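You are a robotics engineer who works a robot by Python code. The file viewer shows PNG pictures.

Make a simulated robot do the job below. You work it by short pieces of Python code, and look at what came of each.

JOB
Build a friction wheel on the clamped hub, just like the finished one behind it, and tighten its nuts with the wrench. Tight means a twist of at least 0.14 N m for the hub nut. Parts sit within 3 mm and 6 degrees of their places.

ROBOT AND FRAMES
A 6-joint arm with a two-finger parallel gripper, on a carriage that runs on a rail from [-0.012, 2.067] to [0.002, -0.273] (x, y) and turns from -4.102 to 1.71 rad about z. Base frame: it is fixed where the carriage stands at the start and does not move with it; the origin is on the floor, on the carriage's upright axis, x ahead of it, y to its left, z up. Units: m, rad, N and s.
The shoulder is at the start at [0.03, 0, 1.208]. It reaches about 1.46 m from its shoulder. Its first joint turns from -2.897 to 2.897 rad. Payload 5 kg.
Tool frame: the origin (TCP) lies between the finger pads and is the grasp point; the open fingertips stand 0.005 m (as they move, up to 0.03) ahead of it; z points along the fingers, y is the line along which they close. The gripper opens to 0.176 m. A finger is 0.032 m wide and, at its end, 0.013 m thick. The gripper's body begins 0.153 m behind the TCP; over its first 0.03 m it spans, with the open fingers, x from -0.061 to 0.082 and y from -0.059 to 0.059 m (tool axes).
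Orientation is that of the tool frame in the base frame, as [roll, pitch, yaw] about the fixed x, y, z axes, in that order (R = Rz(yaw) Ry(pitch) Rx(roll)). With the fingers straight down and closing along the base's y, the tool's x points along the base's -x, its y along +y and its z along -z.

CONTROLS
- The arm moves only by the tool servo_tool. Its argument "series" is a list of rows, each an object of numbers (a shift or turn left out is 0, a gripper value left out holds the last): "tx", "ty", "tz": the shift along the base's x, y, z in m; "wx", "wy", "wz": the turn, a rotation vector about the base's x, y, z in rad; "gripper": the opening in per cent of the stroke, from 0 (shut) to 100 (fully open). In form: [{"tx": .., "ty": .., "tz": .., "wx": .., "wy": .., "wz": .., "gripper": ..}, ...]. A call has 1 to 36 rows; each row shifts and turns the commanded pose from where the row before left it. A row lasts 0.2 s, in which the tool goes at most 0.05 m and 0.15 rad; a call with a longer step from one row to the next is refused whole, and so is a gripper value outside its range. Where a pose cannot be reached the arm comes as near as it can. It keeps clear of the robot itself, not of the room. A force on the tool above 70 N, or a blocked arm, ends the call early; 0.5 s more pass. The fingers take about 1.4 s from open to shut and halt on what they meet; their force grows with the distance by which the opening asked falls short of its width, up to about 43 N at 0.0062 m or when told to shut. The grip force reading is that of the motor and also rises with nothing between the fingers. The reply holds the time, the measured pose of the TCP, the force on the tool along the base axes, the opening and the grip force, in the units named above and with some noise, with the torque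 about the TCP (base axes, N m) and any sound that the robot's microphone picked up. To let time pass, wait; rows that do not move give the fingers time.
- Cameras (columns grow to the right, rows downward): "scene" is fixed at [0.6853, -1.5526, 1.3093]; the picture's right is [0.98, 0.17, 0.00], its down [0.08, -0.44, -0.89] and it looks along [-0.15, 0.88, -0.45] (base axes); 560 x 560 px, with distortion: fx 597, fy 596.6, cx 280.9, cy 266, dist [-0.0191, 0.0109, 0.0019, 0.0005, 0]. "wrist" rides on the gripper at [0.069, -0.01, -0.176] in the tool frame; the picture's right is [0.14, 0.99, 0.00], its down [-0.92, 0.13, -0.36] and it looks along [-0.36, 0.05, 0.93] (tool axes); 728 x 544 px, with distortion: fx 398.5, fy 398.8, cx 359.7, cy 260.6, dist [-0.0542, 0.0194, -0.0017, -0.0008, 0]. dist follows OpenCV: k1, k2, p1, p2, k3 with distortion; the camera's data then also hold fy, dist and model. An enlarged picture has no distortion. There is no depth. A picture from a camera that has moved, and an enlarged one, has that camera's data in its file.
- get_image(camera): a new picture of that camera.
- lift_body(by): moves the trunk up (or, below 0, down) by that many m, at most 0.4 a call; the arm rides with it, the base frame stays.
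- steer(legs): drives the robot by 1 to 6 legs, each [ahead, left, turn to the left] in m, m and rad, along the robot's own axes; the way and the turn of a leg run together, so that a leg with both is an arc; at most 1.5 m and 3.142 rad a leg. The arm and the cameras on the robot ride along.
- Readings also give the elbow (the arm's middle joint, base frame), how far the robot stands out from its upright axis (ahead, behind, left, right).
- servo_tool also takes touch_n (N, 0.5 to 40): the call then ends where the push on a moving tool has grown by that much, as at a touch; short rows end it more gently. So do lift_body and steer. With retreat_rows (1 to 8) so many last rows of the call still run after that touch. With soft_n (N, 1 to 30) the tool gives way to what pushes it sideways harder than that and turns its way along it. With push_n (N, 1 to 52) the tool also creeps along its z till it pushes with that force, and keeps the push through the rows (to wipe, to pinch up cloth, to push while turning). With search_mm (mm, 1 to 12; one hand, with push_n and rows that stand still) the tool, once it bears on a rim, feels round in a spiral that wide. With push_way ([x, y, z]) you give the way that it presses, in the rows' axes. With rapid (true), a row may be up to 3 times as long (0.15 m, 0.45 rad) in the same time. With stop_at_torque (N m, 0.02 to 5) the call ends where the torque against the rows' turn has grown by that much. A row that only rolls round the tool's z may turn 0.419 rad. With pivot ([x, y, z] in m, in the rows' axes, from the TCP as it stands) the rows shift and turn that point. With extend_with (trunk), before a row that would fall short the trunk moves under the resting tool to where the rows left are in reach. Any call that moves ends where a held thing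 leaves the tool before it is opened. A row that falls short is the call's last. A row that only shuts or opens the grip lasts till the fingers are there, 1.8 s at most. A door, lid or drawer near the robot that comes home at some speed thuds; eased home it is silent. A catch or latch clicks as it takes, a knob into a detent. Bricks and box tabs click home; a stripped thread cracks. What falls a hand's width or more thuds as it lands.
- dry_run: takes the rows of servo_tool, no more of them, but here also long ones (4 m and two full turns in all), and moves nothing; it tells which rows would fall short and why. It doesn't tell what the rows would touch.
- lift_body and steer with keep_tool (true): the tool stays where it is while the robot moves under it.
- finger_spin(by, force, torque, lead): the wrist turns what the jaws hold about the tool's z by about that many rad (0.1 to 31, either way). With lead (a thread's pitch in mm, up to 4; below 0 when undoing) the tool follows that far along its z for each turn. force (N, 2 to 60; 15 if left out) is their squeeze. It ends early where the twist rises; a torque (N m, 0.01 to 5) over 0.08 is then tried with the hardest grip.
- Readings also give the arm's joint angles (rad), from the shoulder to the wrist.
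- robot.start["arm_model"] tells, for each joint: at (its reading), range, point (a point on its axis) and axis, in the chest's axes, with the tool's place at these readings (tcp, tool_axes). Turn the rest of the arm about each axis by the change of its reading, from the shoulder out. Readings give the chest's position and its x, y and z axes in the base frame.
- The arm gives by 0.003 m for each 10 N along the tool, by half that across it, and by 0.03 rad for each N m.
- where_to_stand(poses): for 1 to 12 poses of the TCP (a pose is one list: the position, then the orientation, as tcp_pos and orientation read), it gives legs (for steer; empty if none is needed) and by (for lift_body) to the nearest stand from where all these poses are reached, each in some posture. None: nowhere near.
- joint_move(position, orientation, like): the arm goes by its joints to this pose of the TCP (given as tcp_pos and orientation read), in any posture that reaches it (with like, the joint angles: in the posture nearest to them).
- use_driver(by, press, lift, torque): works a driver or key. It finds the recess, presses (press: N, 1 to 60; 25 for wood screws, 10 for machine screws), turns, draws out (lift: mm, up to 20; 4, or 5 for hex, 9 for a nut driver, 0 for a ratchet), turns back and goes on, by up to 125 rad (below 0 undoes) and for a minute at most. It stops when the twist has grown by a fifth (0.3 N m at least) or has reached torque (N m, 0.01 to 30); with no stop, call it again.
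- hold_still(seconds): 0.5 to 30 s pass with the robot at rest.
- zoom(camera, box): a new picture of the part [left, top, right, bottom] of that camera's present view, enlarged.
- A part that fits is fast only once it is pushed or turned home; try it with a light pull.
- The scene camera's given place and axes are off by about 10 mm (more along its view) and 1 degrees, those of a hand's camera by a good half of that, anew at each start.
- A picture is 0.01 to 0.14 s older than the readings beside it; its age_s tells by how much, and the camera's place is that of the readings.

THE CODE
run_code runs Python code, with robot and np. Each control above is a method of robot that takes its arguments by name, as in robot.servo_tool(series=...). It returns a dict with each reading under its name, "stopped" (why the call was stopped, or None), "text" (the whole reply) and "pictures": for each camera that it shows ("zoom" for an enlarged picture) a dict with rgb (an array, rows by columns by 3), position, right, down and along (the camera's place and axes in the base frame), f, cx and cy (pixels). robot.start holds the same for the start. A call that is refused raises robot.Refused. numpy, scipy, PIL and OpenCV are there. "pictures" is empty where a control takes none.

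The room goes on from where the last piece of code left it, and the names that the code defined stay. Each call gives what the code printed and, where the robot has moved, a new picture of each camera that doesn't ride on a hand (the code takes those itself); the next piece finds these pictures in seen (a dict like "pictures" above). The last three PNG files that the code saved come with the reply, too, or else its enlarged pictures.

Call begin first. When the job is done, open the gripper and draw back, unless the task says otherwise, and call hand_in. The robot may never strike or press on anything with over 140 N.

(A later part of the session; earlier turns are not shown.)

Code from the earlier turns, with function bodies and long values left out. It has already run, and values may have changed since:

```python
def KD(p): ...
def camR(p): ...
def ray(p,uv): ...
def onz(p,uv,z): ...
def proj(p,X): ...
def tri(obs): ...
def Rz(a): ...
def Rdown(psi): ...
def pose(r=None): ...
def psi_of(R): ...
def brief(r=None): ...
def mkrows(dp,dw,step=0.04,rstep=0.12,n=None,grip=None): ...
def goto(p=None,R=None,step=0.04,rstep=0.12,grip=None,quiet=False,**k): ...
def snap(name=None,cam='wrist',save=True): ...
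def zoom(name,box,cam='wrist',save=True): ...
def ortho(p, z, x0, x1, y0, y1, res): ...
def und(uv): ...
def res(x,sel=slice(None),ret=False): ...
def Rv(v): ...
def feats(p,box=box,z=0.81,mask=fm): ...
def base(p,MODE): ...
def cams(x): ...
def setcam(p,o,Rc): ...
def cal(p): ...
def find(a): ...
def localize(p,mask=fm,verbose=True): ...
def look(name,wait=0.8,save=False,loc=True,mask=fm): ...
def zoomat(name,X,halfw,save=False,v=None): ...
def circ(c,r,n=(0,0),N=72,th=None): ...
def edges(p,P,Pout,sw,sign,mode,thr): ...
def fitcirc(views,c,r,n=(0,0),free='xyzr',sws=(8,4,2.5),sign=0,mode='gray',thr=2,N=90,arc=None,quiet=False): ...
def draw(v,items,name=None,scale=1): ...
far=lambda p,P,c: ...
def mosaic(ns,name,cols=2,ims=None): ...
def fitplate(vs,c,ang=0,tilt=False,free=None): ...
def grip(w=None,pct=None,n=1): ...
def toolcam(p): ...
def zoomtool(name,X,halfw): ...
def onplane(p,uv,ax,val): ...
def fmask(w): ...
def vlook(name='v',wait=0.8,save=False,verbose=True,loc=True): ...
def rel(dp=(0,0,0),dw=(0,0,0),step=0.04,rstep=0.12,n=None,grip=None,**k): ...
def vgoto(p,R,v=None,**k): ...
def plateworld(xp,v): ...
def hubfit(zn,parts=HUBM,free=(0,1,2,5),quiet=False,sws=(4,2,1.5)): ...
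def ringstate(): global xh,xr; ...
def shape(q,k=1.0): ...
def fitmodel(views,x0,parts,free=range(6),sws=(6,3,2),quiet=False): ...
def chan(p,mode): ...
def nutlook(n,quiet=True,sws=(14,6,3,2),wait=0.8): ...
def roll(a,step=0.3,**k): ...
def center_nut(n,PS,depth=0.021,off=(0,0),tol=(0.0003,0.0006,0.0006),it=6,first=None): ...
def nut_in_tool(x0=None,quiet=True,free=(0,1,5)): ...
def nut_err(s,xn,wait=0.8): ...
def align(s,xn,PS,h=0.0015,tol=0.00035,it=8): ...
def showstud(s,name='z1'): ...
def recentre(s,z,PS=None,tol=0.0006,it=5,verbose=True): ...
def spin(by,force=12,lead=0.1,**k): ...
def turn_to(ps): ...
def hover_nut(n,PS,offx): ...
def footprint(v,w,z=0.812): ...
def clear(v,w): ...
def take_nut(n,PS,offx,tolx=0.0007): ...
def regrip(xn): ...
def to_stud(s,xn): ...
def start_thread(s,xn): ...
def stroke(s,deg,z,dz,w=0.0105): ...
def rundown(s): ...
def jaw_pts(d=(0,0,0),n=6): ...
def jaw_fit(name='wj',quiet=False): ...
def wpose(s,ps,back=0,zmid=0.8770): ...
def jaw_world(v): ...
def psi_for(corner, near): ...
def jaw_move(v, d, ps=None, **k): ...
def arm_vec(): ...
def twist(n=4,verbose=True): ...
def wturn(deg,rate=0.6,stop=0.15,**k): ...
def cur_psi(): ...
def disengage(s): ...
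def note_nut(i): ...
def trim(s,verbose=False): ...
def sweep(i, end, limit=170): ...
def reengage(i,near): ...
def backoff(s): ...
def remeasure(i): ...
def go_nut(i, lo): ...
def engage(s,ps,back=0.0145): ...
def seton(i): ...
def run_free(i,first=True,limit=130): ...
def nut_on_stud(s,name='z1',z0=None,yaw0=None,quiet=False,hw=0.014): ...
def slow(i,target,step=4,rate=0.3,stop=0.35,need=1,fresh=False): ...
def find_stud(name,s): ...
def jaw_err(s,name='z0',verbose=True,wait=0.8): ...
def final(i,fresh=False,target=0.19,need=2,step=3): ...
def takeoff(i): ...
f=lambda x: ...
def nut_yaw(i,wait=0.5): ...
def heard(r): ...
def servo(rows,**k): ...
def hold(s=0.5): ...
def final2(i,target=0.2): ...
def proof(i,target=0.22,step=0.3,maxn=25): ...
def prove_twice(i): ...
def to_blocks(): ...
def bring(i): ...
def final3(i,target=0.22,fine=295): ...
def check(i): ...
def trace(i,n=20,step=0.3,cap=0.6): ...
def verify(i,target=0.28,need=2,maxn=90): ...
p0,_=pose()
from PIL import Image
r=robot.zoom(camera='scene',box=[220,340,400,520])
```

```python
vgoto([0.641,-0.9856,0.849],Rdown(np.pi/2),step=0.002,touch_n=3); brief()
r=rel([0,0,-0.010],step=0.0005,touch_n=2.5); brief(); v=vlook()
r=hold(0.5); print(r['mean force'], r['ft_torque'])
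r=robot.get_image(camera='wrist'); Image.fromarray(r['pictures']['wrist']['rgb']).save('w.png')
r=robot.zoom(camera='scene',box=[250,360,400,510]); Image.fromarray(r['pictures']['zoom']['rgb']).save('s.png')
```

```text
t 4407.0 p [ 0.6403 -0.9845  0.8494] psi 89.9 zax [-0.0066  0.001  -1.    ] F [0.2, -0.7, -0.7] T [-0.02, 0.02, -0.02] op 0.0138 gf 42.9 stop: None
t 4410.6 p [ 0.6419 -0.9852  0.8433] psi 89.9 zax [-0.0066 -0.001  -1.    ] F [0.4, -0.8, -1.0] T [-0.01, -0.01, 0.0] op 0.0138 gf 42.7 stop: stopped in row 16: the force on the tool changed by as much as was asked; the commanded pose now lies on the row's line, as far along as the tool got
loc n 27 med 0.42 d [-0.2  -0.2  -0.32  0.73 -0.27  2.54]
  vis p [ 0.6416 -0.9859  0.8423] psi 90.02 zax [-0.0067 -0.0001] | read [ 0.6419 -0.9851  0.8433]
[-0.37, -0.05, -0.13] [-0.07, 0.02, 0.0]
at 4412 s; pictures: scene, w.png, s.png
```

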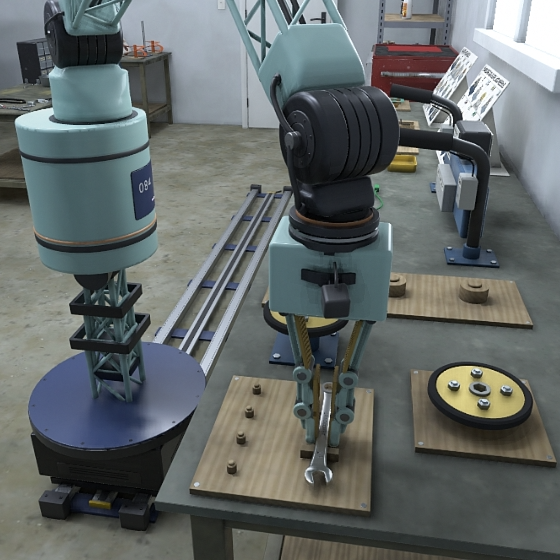

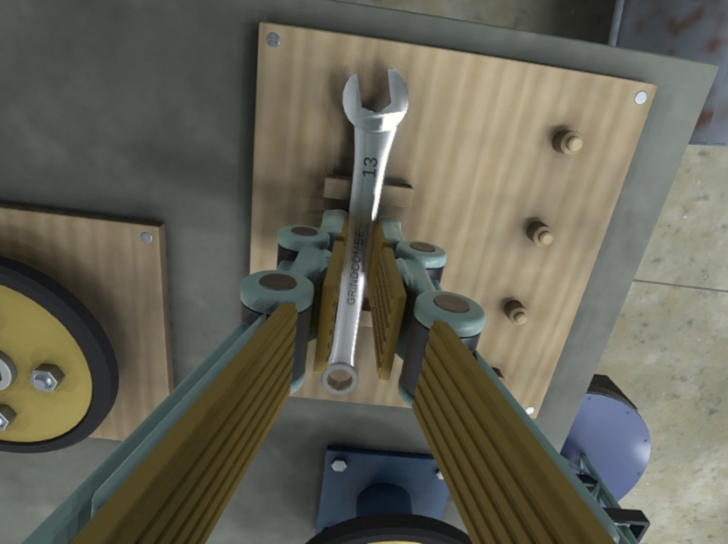

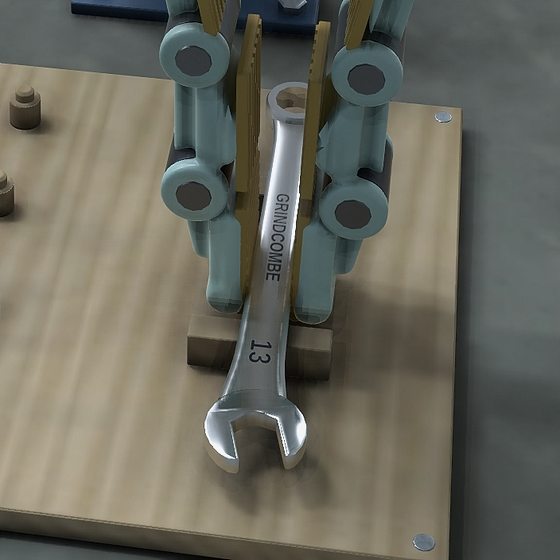

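```python
r=rel([0,0,-0.002],step=0.0004,touch_n=3); brief(); r=hold(0.5); print(r['mean force'], r['ft_torque']); v=vlook()
```

```text
t 4413.2 p [ 0.6412 -0.9848  0.8433] psi 89.9 zax [-0.0056 -0.002  -1.    ] F [0.0, -1.0, 0.3] T [-0.03, -0.02, 0.04] op 0.0138 gf 42.5 stop: stopped in row 4: the force on the tool changed by as much as was asked; the commanded pose now lies on the row's line, as far along as the tool got
[0.06, 0.47, 0.42] [-0.02, 0.0, 0.0]
loc n 33 med 0.45 d [ 0.66 -0.27 -1.06  0.62 -0.4   1.69]
  vis p [ 0.6414 -0.9852  0.8423] psi 90.01 zax [-0.0046 -0.0008] | read [ 0.6412 -0.9849  0.8433]
at 4415 s; pictures: scene
```

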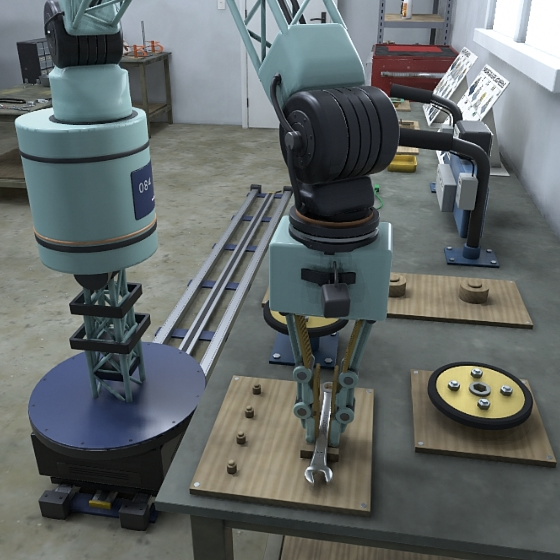

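```python
r=grip(0.020); brief(); r=hold(0.5); v=vlook()
r=robot.get_image(camera='wrist'); Image.fromarray(r['pictures']['wrist']['rgb']).save('w.png')
r=robot.zoom(camera='scene',box=[250,360,400,510]); Image.fromarray(r['pictures']['zoom']['rgb']).save('s.png')
```

```text
t 4415.3 p [ 0.6411 -0.9849  0.8433] psi 89.9 zax [-0.0056  0.     -1.    ] F [0.0, 0.8, -0.4] T [-0.01, 0.0, 0.0] op 0.0197 gf 0.3 stop: None
loc n 33 med 0.35 d [ 0.63 -0.21 -1.14  0.65 -0.26  1.75]
  vis p [ 0.6414 -0.9852  0.8422] psi 90.01 zax [-0.005   0.0007] | read [ 0.6412 -0.9849  0.8433]
at 4417 s; pictures: scene, w.png, s.png
```

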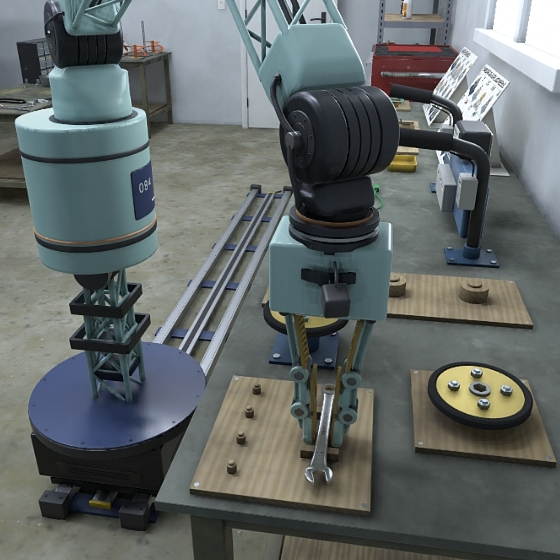

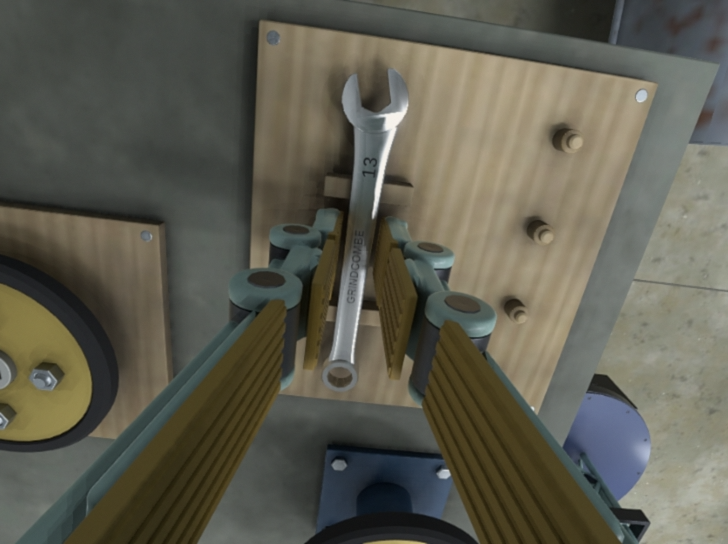

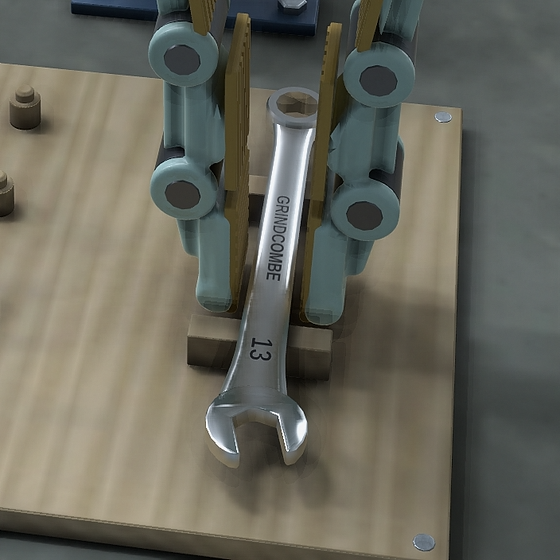

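```python
vgoto([0.6412,-0.9815,0.8475],Rdown(np.pi/2),step=0.002); v=vlook()
im=robot.start['pictures']['scene']['rgb']; Image.fromarray(im[340:540,180:400]).resize((880,800),Image.LANCZOS).save('start.png')
r=robot.zoom(camera='scene',box=[250,360,400,510]); Image.fromarray(r['pictures']['zoom']['rgb']).save('s.png')
```

```text
loc n 25 med 0.32 d [ 0.36 -0.06 -2.17  0.69  0.08  1.19]
  vis p [ 0.6418 -0.9815  0.8468] psi 90.02 zax [0.0018 0.0006] | read [ 0.6415 -0.9812  0.8488]
at 4419 s; pictures: scene, start.png, s.png
```

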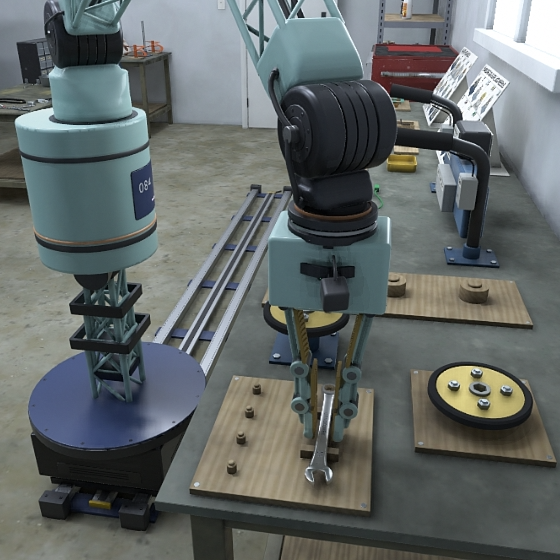

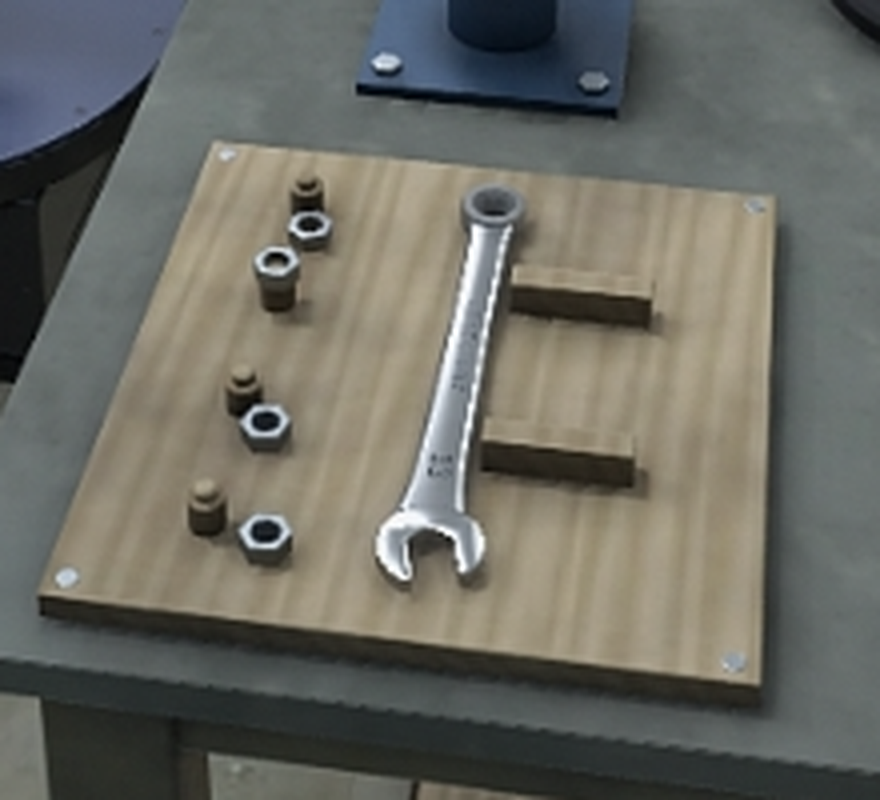

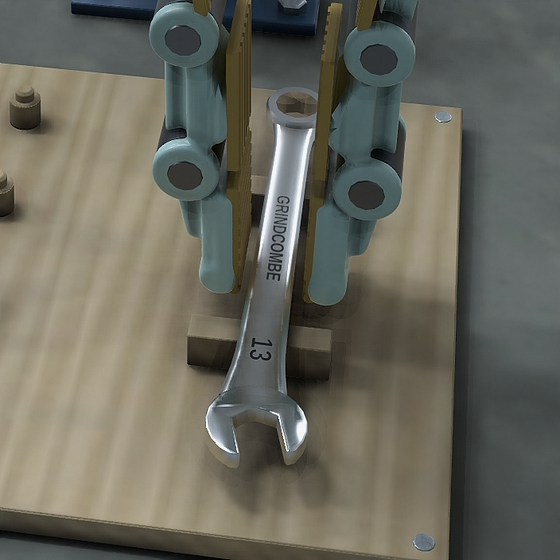

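```python
r=grip(0.006); brief(); hold(0.5)
rel([0,0,0.010],step=0.002); brief(); v=vlook()
r=robot.zoom(camera='scene',box=[250,360,400,510]); Image.fromarray(r['pictures']['zoom']['rgb']).save('s.png')
r=robot.get_image(camera='wrist'); Image.fromarray(r['pictures']['wrist']['rgb']).save('w.png')
```

```text
t 4419.3 p [ 0.6416 -0.9812  0.8487] psi 89.9 zax [ 0.0016  0.001  -1.    ] F [0.8, 0.3, 0.0] T [-0.01, -0.03, -0.02] op 0.0136 gf 34.2 stop: None
t 4421.2 p [ 0.6422 -0.9813  0.8579] psi 89.9 zax [ 0.0016  0.001  -1.    ] F [0.0, 0.5, -1.0] T [0.0, 0.02, 0.03] op 0.0136 gf 34.0 stop: None
loc n 32 med 0.39 d [ 0.22 -0.25 -0.92  0.29 -0.14  1.53]
  vis p [ 0.6419 -0.9817  0.8566] psi 90.02 zax [0.0015 0.0017] | read [ 0.6422 -0.9814  0.8575]
at 4422 s; pictures: scene, s.png, w.png
```

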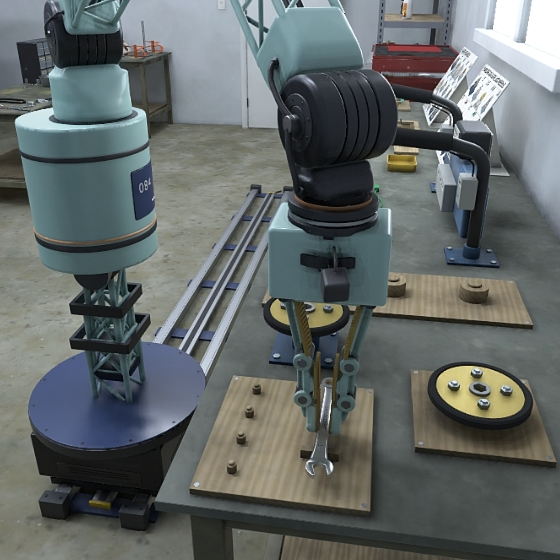

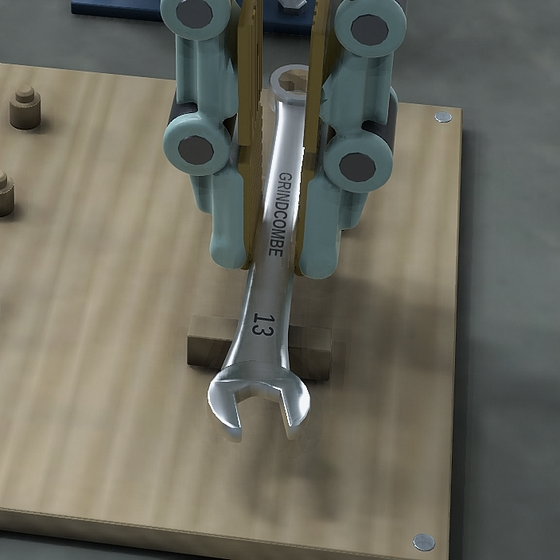

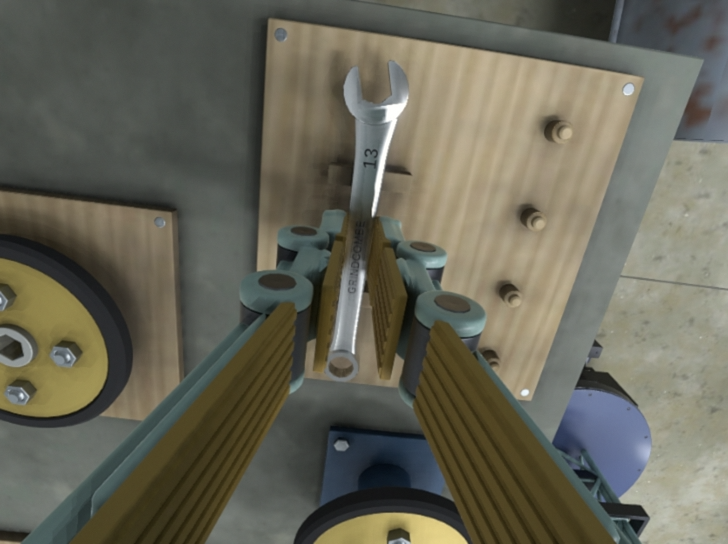

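```python
vgoto([0.6065,-0.9812,0.8566],Rdown(np.pi/2),step=0.004); v=vlook()
vgoto([0.6065,-0.9812,0.842],Rdown(np.pi/2),step=0.0015,touch_n=4); brief(); v=vlook()
r=robot.zoom(camera='scene',box=[225,360,375,510]); Image.fromarray(r['pictures']['zoom']['rgb']).save('s.png')
r=robot.get_image(camera='wrist'); Image.fromarray(r['pictures']['wrist']['rgb']).save('w.png')
```

```text
loc n 37 med 0.31 d [ 0.15  0.17 -1.16  0.69 -0.35 -0.12]
  vis p [ 0.6064 -0.9807  0.8566] psi 90.01 zax [-0.005  -0.0014] | read [ 0.6069 -0.9808  0.8582]
t 4427.4 p [ 0.6052 -0.9813  0.8431] psi 89.9 zax [ 0.0016 -0.001  -1.    ] F [0.4, 0.1, -0.6] T [-0.03, 0.01, -0.02] op 0.0136 gf 33.6 stop: None
loc n 39 med 0.33 d [ 1.2   0.7  -1.05  2.25  0.13 -0.03]
  vis p [ 0.6062 -0.9805  0.8416] psi 89.98 zax [0.0028 0.0021] | read [ 0.6052 -0.9813  0.8427]
at 4428 s; pictures: scene, s.png, w.png
```

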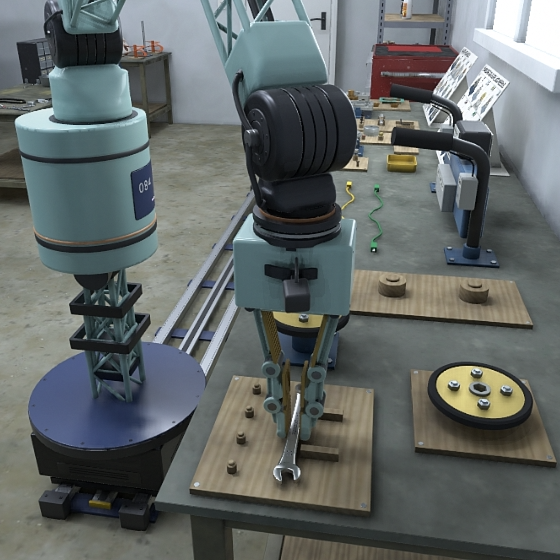

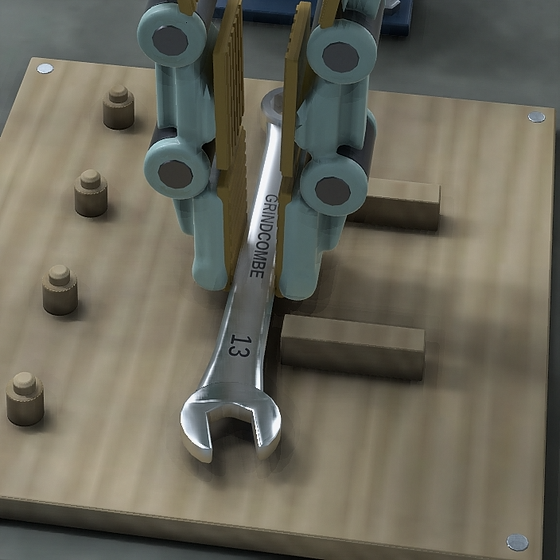

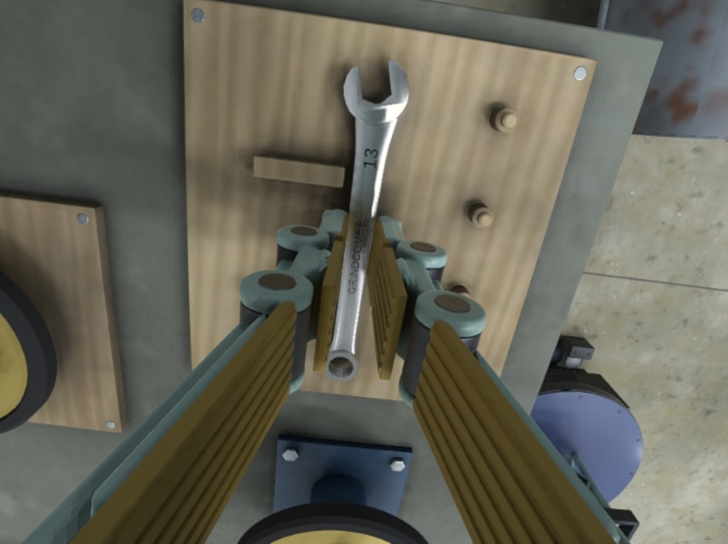

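```python
r=rel([0,0,-0.007],step=0.0004,touch_n=3); brief(); r=hold(0.5); print(r['mean force'], r['ft_torque']); v=vlook()
r=robot.zoom(camera='scene',box=[225,360,375,510]); Image.fromarray(r['pictures']['zoom']['rgb']).save('s.png')
```

```text
t 4432.1 p [ 0.6061 -0.9811  0.8371] psi 89.9 zax [ 0.0016  0.001  -1.    ] F [-0.4, -0.7, -0.2] T [0.01, -0.02, -0.02] op 0.0136 gf 33.0 stop: stopped in row 17: the force on the tool changed by as much as was asked; the commanded pose now lies on the row's line, as far along as the tool got
[0.07, 0.04, 0.4] [0.02, 0.0, 0.02]
loc n 45 med 0.38 d [ 0.33  0.14 -0.96  2.13 -1.44  0.22]
  vis p [ 0.6064 -0.9808  0.8365] psi 89.96 zax [0.0038 0.0026] | read [ 0.606  -0.9812  0.8371]
at 4433 s; pictures: scene, s.png
```

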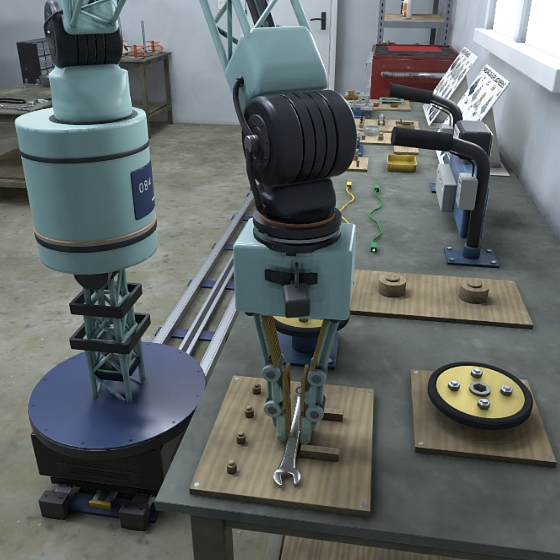

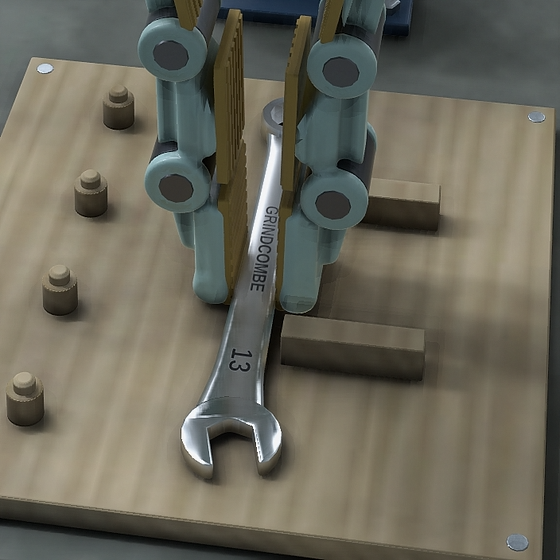

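```python
r=grip(0.0205); brief(); hold(0.5)
rel([0,0,0.03],step=0.003); brief()
r=robot.get_image(camera='wrist'); Image.fromarray(r['pictures']['wrist']['rgb']).save('w.png')
rel([0,0,0.13],step=0.02); grip(pct=100); brief()
goto([0.60,-0.86,1.02],Rdown(np.pi/2),step=0.02)
r=robot.get_image(camera='wrist'); Image.fromarray(r['pictures']['wrist']['rgb']).save('w2.png')
r=robot.zoom(camera='scene',box=[180,270,440,530]); Image.fromarray(r['pictures']['zoom']['rgb']).save('s.png')
```

```text
t 4434.0 p [ 0.606  -0.9812  0.8371] psi 89.9 zax [ 0.0016  0.001  -1.    ] F [0.0, 0.0, 0.8] T [0.0, -0.01, 0.0] op 0.0202 gf 0.1 stop: None
t 4436.9 p [ 0.6065 -0.9809  0.8683] psi 89.9 zax [ 0.0016 -0.001  -1.    ] F [0.5, -0.7, 0.3] T [0.04, -0.02, 0.01] op 0.0202 gf 0.1 stop: None
t 4440.3 p [ 0.6046 -0.98    0.9986] psi 89.9 zax [ 0.0016 -0.001  -1.    ] F [-0.3, -1.1, -0.3] T [0.0, 0.02, -0.04] op 0.1757 gf 0.0 stop: None
t 4442.2 p [ 0.6024 -0.8604  1.0204] psi 89.9 zax [ 0.0056 -0.007  -1.    ] F [0.4, 0.8, 0.6] T [-0.03, 0.06, 0.0] op 0.1757 gf 0.2 stop: None
at 4442 s; pictures: scene, w.png, w2.png, s.png
```

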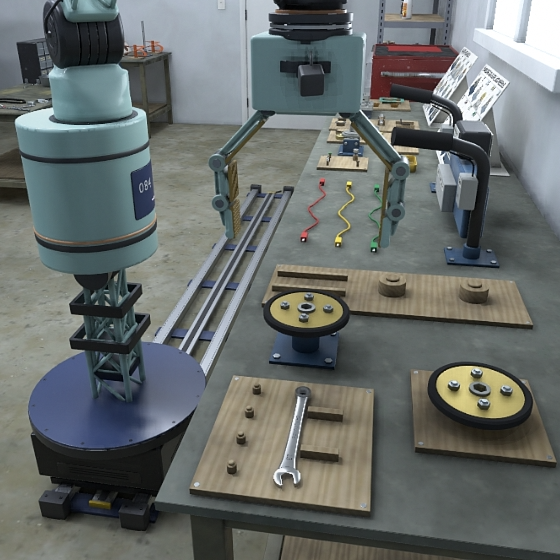

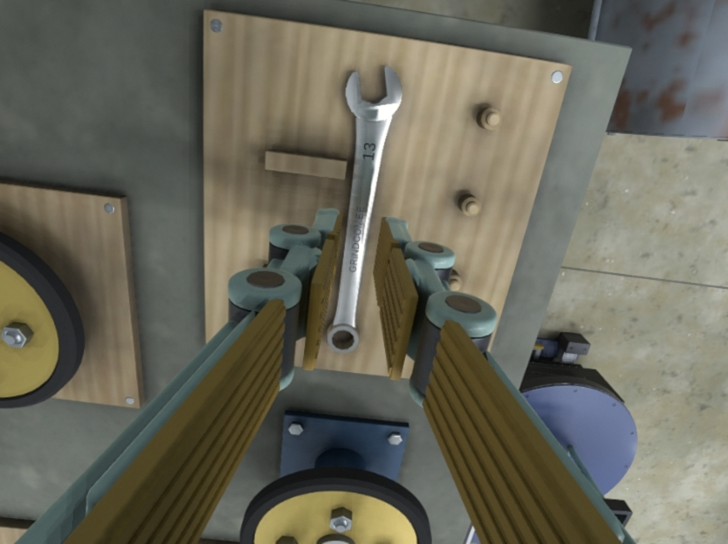

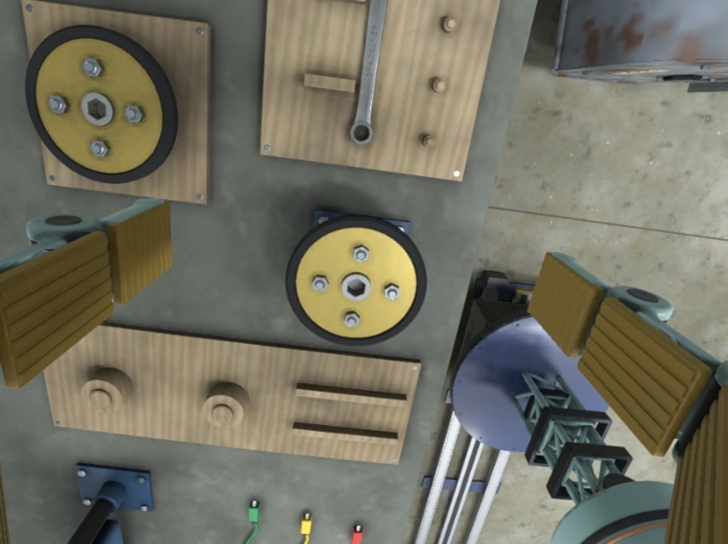

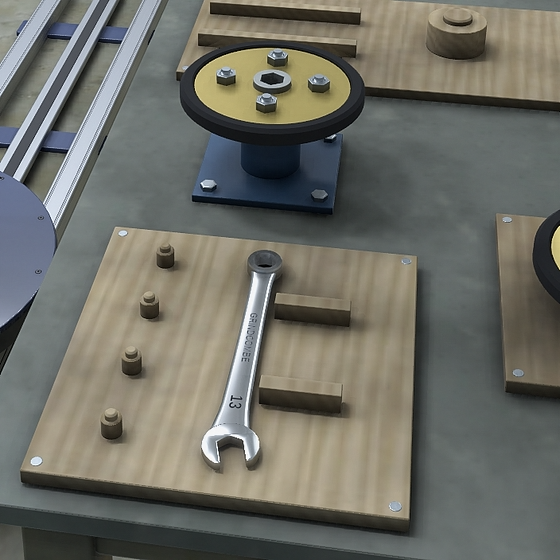

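```python
goto([0.52,-0.80,1.15],Rdown(np.pi/2),step=0.02)
hold(2)
a=robot.zoom(camera='scene',box=[256,270,356,370])['pictures']['zoom']['rgb']
b=robot.zoom(camera='scene',box=[420,335,540,455])['pictures']['zoom']['rgb']
Image.fromarray(np.hstack([a,b])).save('cmp.png')
s0=robot.start['pictures']['scene']['rgb']; s1=robot.get_image(camera='scene')['pictures']['scene']['rgb']
Image.fromarray(np.hstack([s0,s1])).save('scn.png')
```

```text
t 4444.4 p [ 0.5188 -0.7999  1.1497] psi 90.6 zax [-0.0006  0.005  -1.    ] F [0.5, 0.2, 0.5] T [0.03, 0.08, 0.01] op 0.1757 gf 0.0 stop: None
at 4446 s; pictures: scene, cmp.png, scn.png
```

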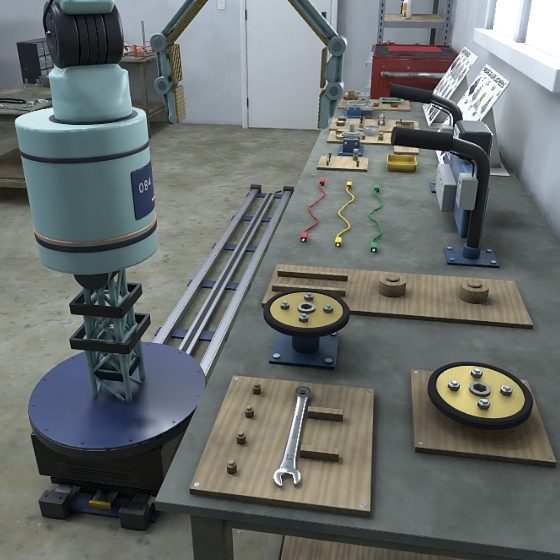

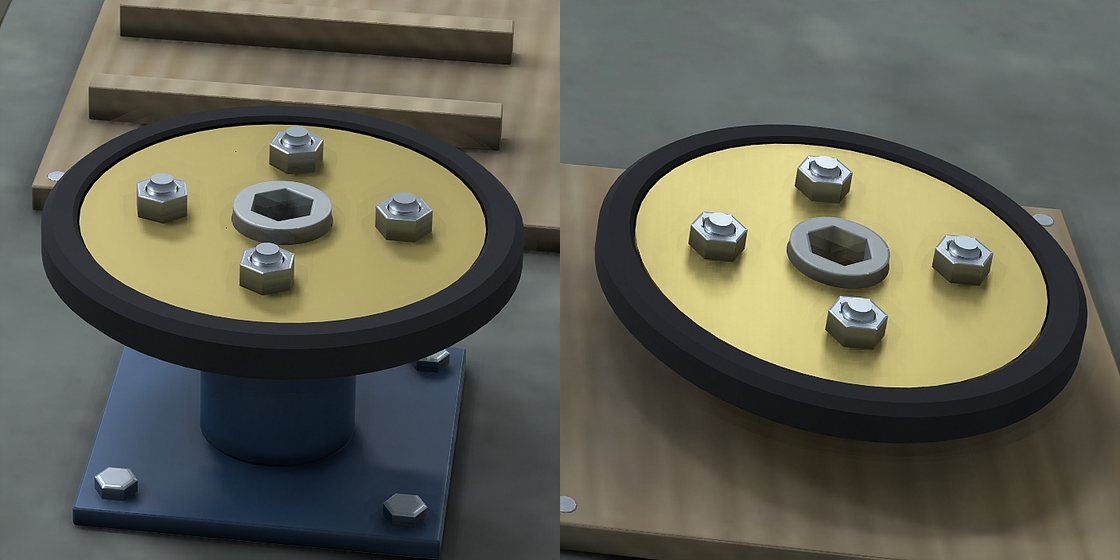

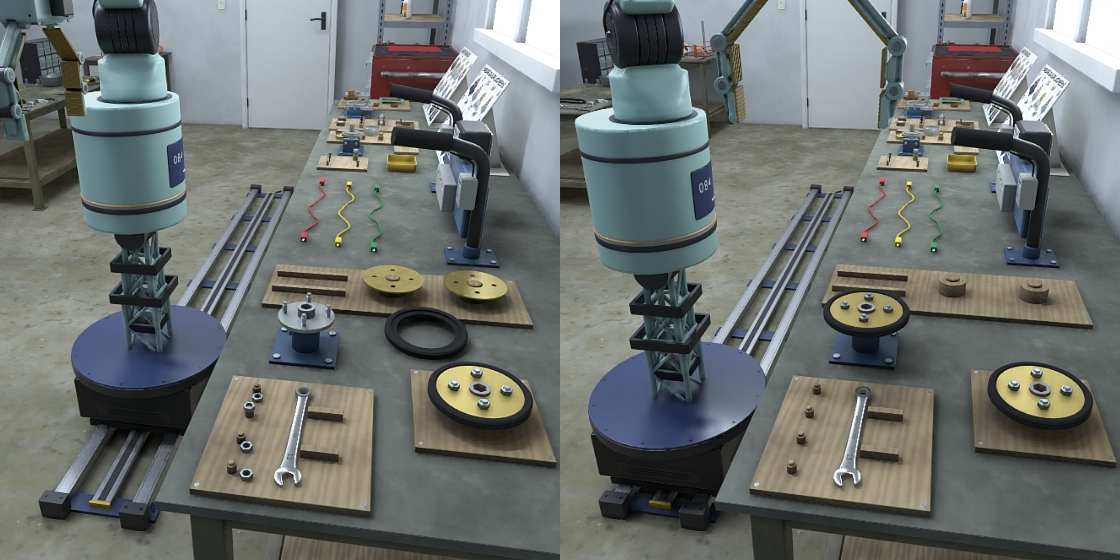

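Request:
hand_in()

```text
Handed in.
```

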